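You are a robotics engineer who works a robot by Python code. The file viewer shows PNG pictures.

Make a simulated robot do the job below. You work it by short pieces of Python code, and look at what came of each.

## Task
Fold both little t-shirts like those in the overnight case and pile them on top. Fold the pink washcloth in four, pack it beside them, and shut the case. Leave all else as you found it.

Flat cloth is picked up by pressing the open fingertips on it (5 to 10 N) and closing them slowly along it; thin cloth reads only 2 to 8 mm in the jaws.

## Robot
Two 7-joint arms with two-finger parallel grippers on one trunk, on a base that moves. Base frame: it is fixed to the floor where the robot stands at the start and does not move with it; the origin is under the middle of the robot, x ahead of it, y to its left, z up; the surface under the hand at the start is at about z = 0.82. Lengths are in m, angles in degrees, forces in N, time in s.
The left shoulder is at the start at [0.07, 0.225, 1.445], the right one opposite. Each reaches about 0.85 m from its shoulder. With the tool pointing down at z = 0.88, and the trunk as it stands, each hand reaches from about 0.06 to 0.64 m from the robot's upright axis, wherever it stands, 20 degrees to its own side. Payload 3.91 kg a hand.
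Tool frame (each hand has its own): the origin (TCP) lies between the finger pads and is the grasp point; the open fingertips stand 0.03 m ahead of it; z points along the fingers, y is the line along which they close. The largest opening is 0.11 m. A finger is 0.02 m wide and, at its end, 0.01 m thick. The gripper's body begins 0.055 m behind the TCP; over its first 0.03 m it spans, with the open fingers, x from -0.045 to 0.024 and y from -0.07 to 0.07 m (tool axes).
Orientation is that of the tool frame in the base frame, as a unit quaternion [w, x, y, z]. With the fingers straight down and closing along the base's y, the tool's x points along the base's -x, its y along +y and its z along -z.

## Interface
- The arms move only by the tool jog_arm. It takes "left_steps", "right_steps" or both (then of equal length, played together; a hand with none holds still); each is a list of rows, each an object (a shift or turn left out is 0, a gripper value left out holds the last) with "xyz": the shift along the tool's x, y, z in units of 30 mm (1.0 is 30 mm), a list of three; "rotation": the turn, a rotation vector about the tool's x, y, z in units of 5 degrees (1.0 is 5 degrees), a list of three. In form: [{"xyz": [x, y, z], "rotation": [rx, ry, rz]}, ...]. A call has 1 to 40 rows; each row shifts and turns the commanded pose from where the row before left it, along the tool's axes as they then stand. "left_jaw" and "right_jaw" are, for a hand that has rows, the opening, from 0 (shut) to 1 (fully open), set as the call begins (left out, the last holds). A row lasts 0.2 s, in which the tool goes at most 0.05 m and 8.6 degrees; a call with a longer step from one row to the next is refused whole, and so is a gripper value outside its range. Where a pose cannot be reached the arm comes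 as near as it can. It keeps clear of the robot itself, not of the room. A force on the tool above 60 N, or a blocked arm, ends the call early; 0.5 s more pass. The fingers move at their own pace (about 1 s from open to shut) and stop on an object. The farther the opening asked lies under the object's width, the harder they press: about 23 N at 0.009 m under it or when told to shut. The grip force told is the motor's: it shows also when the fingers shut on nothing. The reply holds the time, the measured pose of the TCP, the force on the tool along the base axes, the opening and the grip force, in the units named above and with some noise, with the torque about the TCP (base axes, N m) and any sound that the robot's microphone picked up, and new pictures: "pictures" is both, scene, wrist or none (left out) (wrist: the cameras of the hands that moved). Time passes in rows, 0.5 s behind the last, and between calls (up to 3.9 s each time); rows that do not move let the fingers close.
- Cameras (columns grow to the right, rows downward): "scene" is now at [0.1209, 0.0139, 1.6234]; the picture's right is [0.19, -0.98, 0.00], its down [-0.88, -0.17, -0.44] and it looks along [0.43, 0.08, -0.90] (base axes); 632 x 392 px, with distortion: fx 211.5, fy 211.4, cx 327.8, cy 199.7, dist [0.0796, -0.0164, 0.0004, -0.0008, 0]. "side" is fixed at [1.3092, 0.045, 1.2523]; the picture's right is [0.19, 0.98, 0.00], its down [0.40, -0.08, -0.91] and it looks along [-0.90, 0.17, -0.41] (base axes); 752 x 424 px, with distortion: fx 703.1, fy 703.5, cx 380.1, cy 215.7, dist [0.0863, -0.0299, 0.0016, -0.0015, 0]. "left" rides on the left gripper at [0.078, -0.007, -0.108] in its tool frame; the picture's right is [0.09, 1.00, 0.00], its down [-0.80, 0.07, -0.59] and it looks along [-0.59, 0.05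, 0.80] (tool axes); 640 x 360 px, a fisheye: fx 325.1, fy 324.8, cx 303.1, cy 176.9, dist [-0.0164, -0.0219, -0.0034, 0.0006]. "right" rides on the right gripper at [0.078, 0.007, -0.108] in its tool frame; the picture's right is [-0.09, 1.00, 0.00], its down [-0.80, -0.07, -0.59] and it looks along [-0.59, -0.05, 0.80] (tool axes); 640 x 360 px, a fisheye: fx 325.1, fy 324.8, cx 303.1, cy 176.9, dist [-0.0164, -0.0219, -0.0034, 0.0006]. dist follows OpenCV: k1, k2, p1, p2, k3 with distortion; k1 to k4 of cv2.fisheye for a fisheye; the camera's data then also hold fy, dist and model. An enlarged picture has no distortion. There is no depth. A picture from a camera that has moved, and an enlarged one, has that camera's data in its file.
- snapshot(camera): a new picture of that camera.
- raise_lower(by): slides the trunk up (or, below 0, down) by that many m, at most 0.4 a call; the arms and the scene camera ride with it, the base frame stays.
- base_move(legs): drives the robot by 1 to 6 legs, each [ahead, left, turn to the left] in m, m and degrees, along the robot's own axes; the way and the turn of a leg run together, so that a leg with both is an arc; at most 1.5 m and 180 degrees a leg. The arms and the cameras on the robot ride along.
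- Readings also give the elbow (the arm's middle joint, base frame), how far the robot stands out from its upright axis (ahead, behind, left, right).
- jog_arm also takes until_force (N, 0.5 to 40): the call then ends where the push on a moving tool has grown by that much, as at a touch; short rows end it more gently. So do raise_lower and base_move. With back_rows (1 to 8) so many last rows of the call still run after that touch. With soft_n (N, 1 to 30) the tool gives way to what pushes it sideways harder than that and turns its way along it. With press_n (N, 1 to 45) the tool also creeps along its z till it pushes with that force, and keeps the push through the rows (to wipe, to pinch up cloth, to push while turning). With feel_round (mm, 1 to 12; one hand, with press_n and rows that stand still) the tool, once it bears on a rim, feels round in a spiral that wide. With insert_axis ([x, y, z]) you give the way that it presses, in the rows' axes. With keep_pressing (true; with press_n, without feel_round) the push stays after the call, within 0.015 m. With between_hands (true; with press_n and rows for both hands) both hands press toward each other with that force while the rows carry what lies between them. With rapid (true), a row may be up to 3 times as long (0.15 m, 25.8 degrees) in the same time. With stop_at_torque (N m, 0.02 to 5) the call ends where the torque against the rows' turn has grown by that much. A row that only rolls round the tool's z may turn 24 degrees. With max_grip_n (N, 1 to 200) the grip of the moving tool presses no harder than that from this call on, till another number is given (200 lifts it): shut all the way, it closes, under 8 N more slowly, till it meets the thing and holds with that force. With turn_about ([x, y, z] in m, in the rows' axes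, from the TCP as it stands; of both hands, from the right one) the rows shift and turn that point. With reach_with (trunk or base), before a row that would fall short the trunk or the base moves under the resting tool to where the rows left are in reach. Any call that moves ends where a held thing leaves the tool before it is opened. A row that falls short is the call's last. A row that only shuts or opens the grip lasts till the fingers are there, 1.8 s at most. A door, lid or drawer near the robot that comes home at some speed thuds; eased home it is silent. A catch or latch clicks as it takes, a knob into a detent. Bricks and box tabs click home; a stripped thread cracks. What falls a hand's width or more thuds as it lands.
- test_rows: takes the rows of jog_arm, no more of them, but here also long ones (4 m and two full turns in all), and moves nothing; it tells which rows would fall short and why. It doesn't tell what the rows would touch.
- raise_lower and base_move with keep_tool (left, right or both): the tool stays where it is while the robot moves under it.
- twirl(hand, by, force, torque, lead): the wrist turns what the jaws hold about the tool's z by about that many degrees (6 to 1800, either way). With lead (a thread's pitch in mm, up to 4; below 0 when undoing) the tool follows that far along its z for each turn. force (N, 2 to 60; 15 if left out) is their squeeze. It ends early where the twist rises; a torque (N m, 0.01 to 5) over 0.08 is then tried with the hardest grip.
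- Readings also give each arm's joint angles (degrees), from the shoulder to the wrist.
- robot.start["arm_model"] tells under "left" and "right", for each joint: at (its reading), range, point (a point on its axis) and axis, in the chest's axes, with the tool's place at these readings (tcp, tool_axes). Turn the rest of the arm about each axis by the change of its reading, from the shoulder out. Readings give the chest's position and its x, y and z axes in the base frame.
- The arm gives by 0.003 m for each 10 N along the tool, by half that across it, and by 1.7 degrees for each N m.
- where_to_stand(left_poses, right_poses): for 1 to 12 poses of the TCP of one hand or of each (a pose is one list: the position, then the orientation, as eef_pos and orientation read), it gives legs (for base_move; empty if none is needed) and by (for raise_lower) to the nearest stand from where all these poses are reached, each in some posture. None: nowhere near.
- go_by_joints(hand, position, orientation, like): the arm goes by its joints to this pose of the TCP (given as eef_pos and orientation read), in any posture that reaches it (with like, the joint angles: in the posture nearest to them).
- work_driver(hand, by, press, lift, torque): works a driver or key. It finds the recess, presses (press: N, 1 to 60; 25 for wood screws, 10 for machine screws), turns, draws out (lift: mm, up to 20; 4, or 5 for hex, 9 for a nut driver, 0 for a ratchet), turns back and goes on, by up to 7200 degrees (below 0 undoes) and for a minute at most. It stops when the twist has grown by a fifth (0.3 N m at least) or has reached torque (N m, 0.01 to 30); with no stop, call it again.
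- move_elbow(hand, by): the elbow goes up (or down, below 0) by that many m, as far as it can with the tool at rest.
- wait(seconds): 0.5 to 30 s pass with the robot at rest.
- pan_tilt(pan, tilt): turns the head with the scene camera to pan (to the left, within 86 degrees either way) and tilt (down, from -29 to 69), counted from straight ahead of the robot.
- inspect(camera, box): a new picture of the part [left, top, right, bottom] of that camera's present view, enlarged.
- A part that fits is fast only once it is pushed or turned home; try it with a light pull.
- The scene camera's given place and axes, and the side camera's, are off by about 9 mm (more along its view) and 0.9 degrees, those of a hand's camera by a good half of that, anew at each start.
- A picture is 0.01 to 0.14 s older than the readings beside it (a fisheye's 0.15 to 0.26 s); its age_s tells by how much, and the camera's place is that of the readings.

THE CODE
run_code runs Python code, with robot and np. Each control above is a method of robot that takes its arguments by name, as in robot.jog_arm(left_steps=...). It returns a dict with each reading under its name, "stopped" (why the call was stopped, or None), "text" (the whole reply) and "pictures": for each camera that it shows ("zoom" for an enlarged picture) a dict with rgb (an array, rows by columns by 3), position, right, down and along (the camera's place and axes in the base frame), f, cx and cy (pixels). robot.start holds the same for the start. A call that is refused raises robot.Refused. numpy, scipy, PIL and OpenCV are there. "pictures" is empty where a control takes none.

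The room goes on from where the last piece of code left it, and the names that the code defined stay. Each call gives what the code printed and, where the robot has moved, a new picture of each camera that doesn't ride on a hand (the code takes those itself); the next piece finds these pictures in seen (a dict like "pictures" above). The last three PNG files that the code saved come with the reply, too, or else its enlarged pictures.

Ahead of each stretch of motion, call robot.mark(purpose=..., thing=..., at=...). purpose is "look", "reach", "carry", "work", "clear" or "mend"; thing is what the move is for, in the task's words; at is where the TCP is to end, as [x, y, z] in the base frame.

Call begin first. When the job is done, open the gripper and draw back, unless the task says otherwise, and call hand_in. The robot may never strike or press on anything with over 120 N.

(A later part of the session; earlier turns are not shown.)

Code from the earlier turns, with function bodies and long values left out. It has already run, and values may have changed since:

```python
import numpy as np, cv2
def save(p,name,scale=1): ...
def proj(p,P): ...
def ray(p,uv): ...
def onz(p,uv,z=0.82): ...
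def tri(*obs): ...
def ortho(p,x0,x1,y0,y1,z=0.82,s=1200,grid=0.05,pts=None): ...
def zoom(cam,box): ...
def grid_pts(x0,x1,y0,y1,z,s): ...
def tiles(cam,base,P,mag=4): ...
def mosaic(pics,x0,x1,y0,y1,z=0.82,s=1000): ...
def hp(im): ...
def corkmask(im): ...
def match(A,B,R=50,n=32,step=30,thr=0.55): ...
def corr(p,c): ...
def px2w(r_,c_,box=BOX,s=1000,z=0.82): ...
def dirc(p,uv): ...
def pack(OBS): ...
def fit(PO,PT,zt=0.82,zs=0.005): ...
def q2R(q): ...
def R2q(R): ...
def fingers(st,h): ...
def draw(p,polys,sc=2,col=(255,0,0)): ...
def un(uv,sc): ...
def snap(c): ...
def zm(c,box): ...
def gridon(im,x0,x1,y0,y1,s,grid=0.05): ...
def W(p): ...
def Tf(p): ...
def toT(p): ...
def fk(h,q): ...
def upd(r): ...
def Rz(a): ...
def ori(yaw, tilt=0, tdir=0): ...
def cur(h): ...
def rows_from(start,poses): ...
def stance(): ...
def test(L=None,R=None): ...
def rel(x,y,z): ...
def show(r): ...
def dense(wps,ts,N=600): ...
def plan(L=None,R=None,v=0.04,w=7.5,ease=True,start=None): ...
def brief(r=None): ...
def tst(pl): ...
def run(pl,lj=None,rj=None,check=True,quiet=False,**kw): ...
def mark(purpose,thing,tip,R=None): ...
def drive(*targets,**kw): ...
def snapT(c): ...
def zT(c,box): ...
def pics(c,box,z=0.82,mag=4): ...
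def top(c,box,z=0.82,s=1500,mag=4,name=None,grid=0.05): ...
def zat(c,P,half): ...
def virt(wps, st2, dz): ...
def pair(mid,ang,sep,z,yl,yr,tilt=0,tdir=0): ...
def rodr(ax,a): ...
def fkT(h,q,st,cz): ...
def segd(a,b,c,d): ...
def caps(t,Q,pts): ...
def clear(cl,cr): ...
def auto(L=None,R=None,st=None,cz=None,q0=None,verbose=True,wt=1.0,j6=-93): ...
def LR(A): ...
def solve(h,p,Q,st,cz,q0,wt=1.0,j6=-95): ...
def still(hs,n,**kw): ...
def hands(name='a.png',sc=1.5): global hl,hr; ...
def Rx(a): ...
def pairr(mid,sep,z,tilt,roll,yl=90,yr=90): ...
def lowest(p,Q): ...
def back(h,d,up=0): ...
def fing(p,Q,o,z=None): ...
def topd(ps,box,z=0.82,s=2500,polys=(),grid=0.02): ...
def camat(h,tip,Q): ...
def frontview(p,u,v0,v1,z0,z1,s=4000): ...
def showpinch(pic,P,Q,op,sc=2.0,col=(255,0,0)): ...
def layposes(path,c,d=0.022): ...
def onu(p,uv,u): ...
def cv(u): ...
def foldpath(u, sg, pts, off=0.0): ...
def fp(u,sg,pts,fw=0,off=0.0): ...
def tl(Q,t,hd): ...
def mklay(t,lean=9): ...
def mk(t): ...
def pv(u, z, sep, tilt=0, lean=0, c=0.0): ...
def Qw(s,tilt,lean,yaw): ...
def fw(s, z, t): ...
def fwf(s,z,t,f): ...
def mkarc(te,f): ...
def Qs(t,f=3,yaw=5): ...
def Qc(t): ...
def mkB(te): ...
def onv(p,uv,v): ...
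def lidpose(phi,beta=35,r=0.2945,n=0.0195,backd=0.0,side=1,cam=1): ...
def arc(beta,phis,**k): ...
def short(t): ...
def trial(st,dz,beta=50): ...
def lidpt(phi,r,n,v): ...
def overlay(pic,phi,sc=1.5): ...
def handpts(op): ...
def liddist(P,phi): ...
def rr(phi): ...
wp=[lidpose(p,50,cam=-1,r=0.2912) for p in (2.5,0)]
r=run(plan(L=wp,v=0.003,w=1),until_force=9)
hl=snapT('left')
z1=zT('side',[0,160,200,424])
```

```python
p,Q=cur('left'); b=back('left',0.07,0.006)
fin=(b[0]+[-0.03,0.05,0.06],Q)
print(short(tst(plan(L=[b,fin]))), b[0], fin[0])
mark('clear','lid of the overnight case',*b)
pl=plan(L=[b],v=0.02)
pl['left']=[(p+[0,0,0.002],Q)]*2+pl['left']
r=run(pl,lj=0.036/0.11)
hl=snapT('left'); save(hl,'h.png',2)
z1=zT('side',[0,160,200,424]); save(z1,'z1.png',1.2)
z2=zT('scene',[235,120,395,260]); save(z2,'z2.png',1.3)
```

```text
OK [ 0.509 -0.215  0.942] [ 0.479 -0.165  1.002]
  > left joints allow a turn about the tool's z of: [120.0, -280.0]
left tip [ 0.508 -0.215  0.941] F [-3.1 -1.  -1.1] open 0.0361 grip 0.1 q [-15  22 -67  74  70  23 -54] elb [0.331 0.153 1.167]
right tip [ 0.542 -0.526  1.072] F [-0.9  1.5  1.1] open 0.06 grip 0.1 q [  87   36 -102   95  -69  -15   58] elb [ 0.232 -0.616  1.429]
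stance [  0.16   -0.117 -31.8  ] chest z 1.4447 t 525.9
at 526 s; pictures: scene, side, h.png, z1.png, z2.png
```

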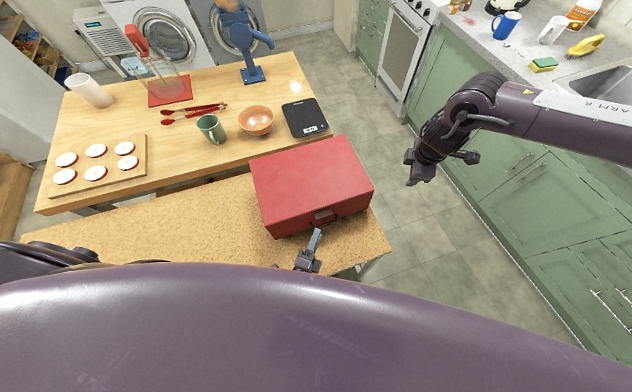

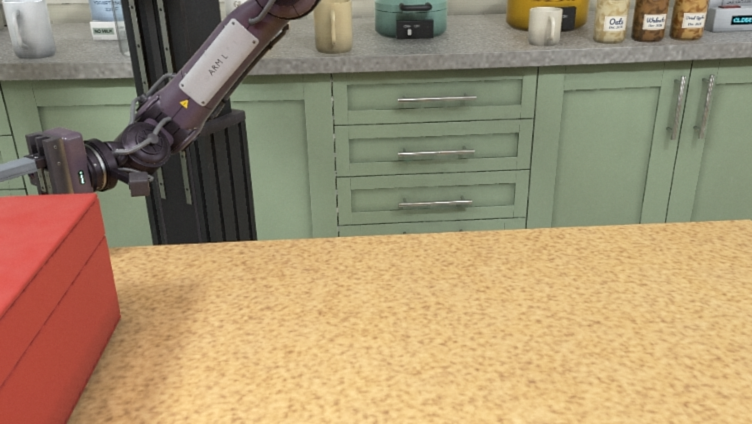

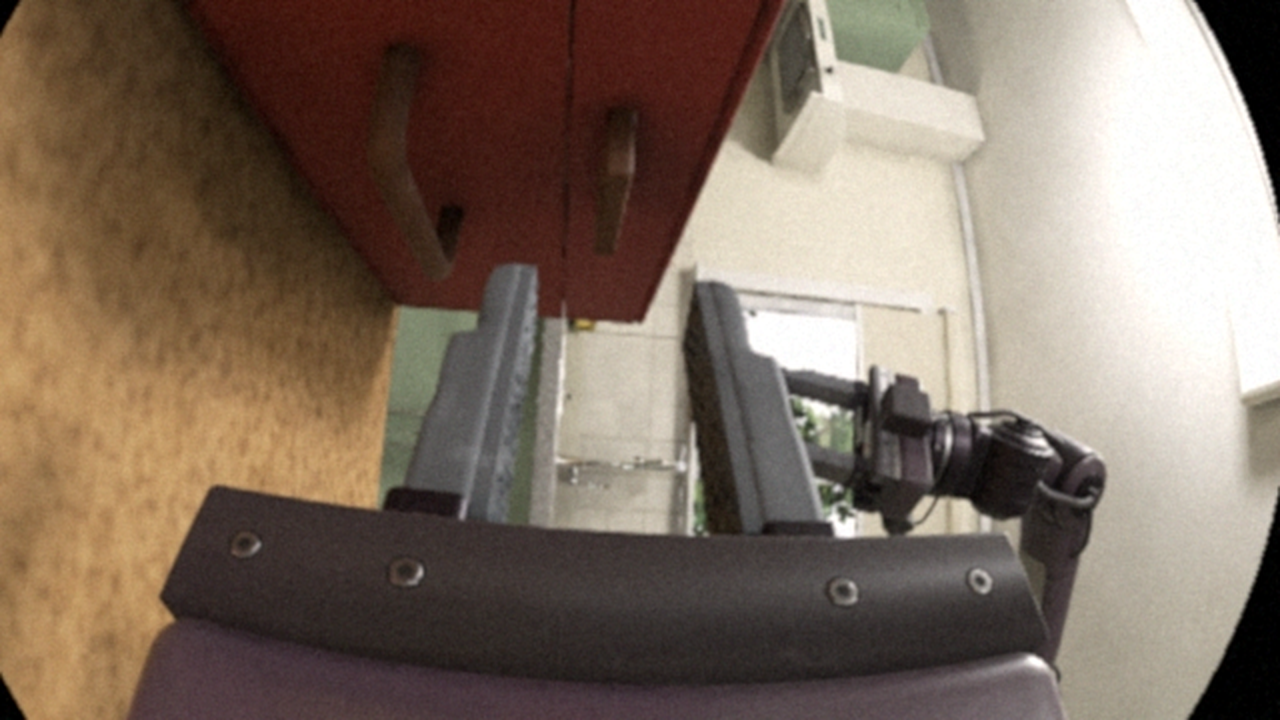

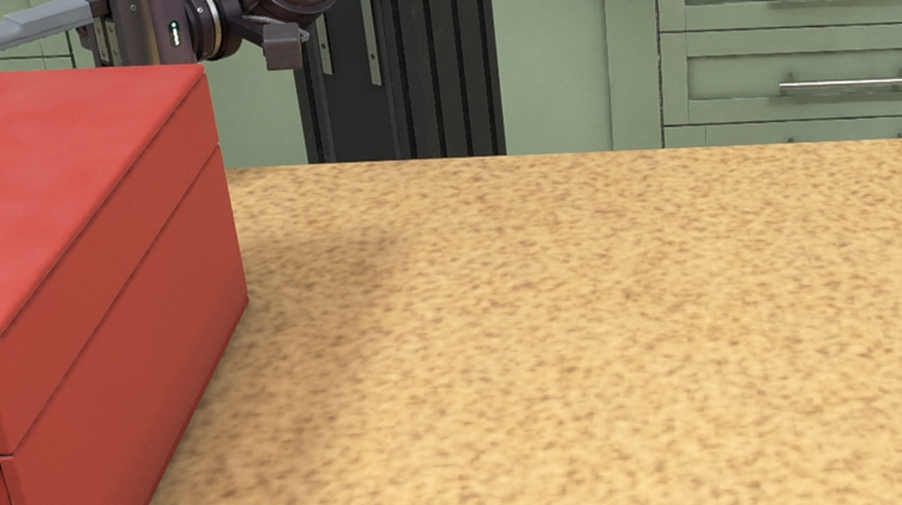

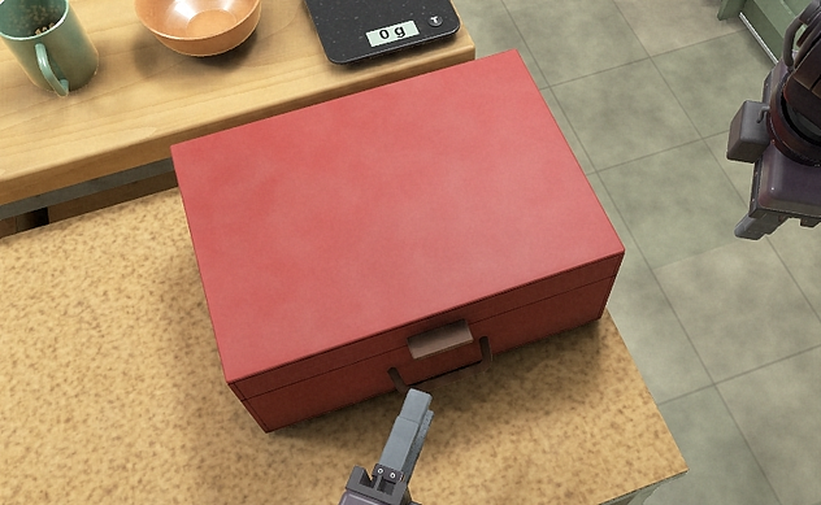

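```python
p,Q=cur('left'); pr,Qr=cur('right')
fin=(np.array([0.47,-0.14,1.03]),Q)
pl=plan(L=[fin],R=[(pr,Qr)],v=0.025)
print(short(tst(pl)))
mark('clear','overnight case',*fin)
r=run(pl,lj=1.0,rj=1.0)
s=snapT('scene'); save(s,'sc.png',2)
z2=zT('scene',[235,120,395,260]); save(z2,'z2.png',1.3)
st=robot.start['pictures']; print(st.keys())
save(np.hstack([st['side']['rgb'],snapT('side')['rgb']]),'cmp.png',1)
```

```text
OK
  > left joints allow a turn about the tool's z of: [110.0, -280.0]
  > right joints allow a turn about the tool's z of: [120.0, -250.0]
left tip [ 0.47  -0.14   1.029] F [-4.7 -1.7  0. ] open 0.1098 grip 0.1 q [-34  37 -62 102  70  28 -65] elb [0.316 0.248 1.232]
right tip [ 0.543 -0.526  1.072] F [-0.4  1.3  0.5] open 0.1098 grip 0.0 q [  87   36 -102   95  -69  -15   57] elb [ 0.233 -0.615  1.429]
stance [  0.16   -0.117 -31.8  ] chest z 1.4447 t 528.1
dict_keys(['scene', 'right', 'left', 'side'])
at 528 s; pictures: scene, side, sc.png, z2.png, cmp.png
```

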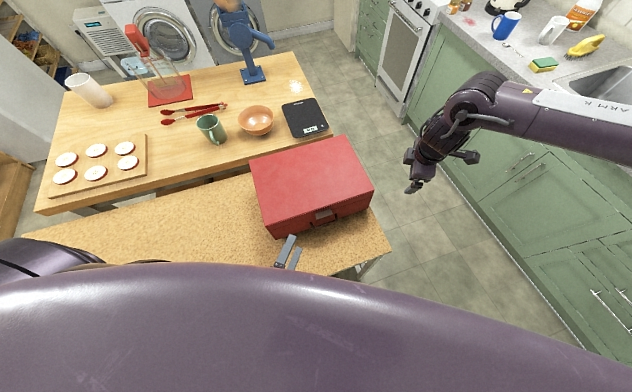

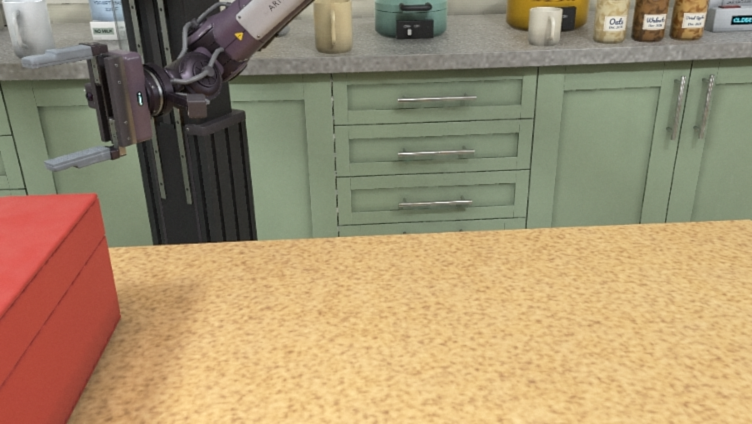

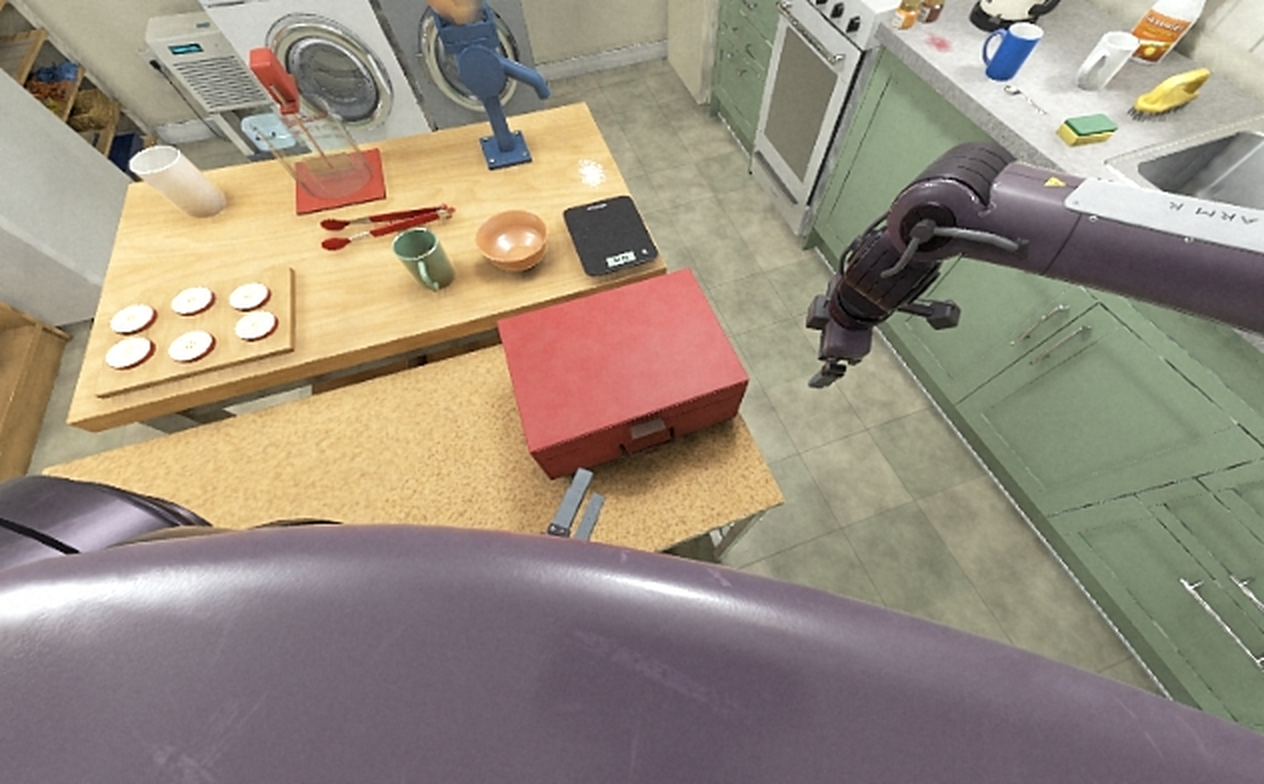

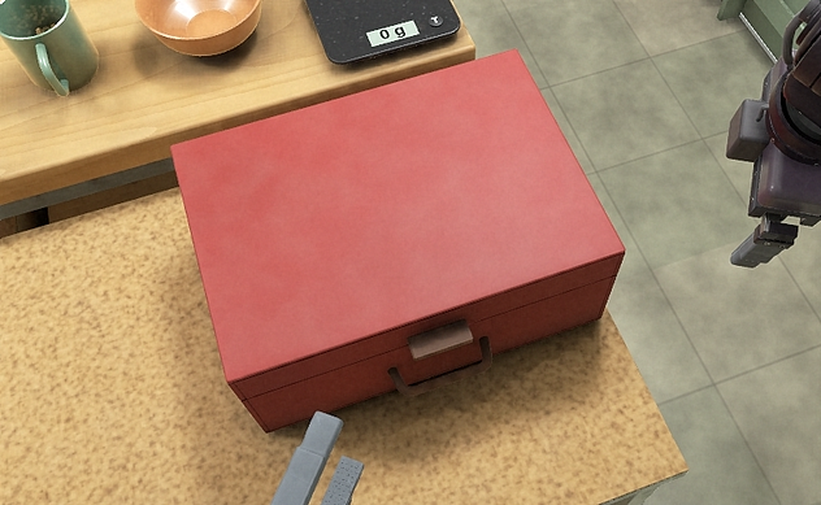

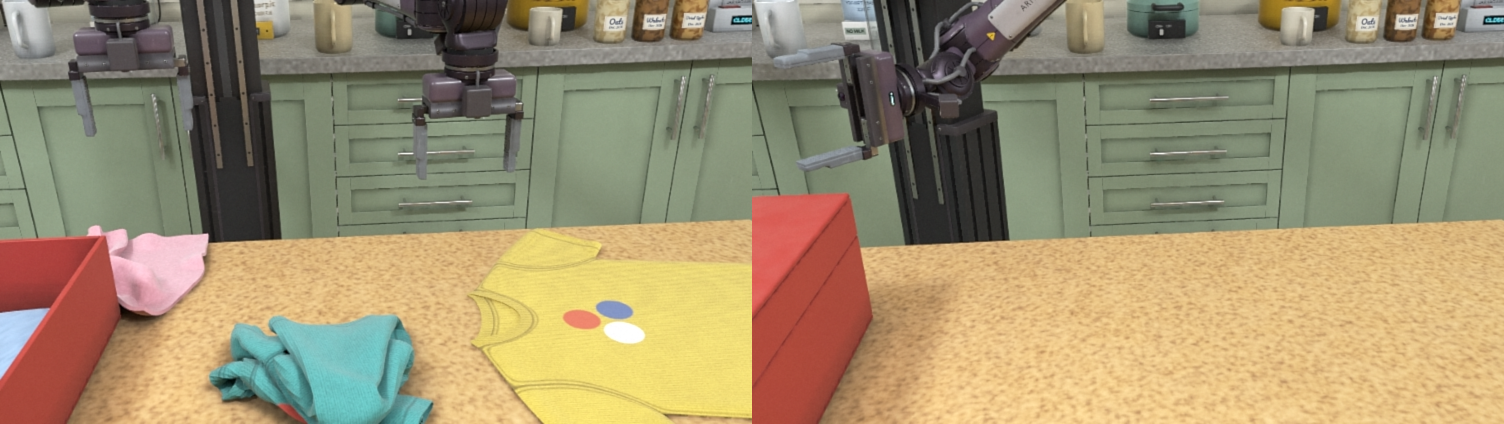

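Request:
hand_in()

```text
Handed in.
```

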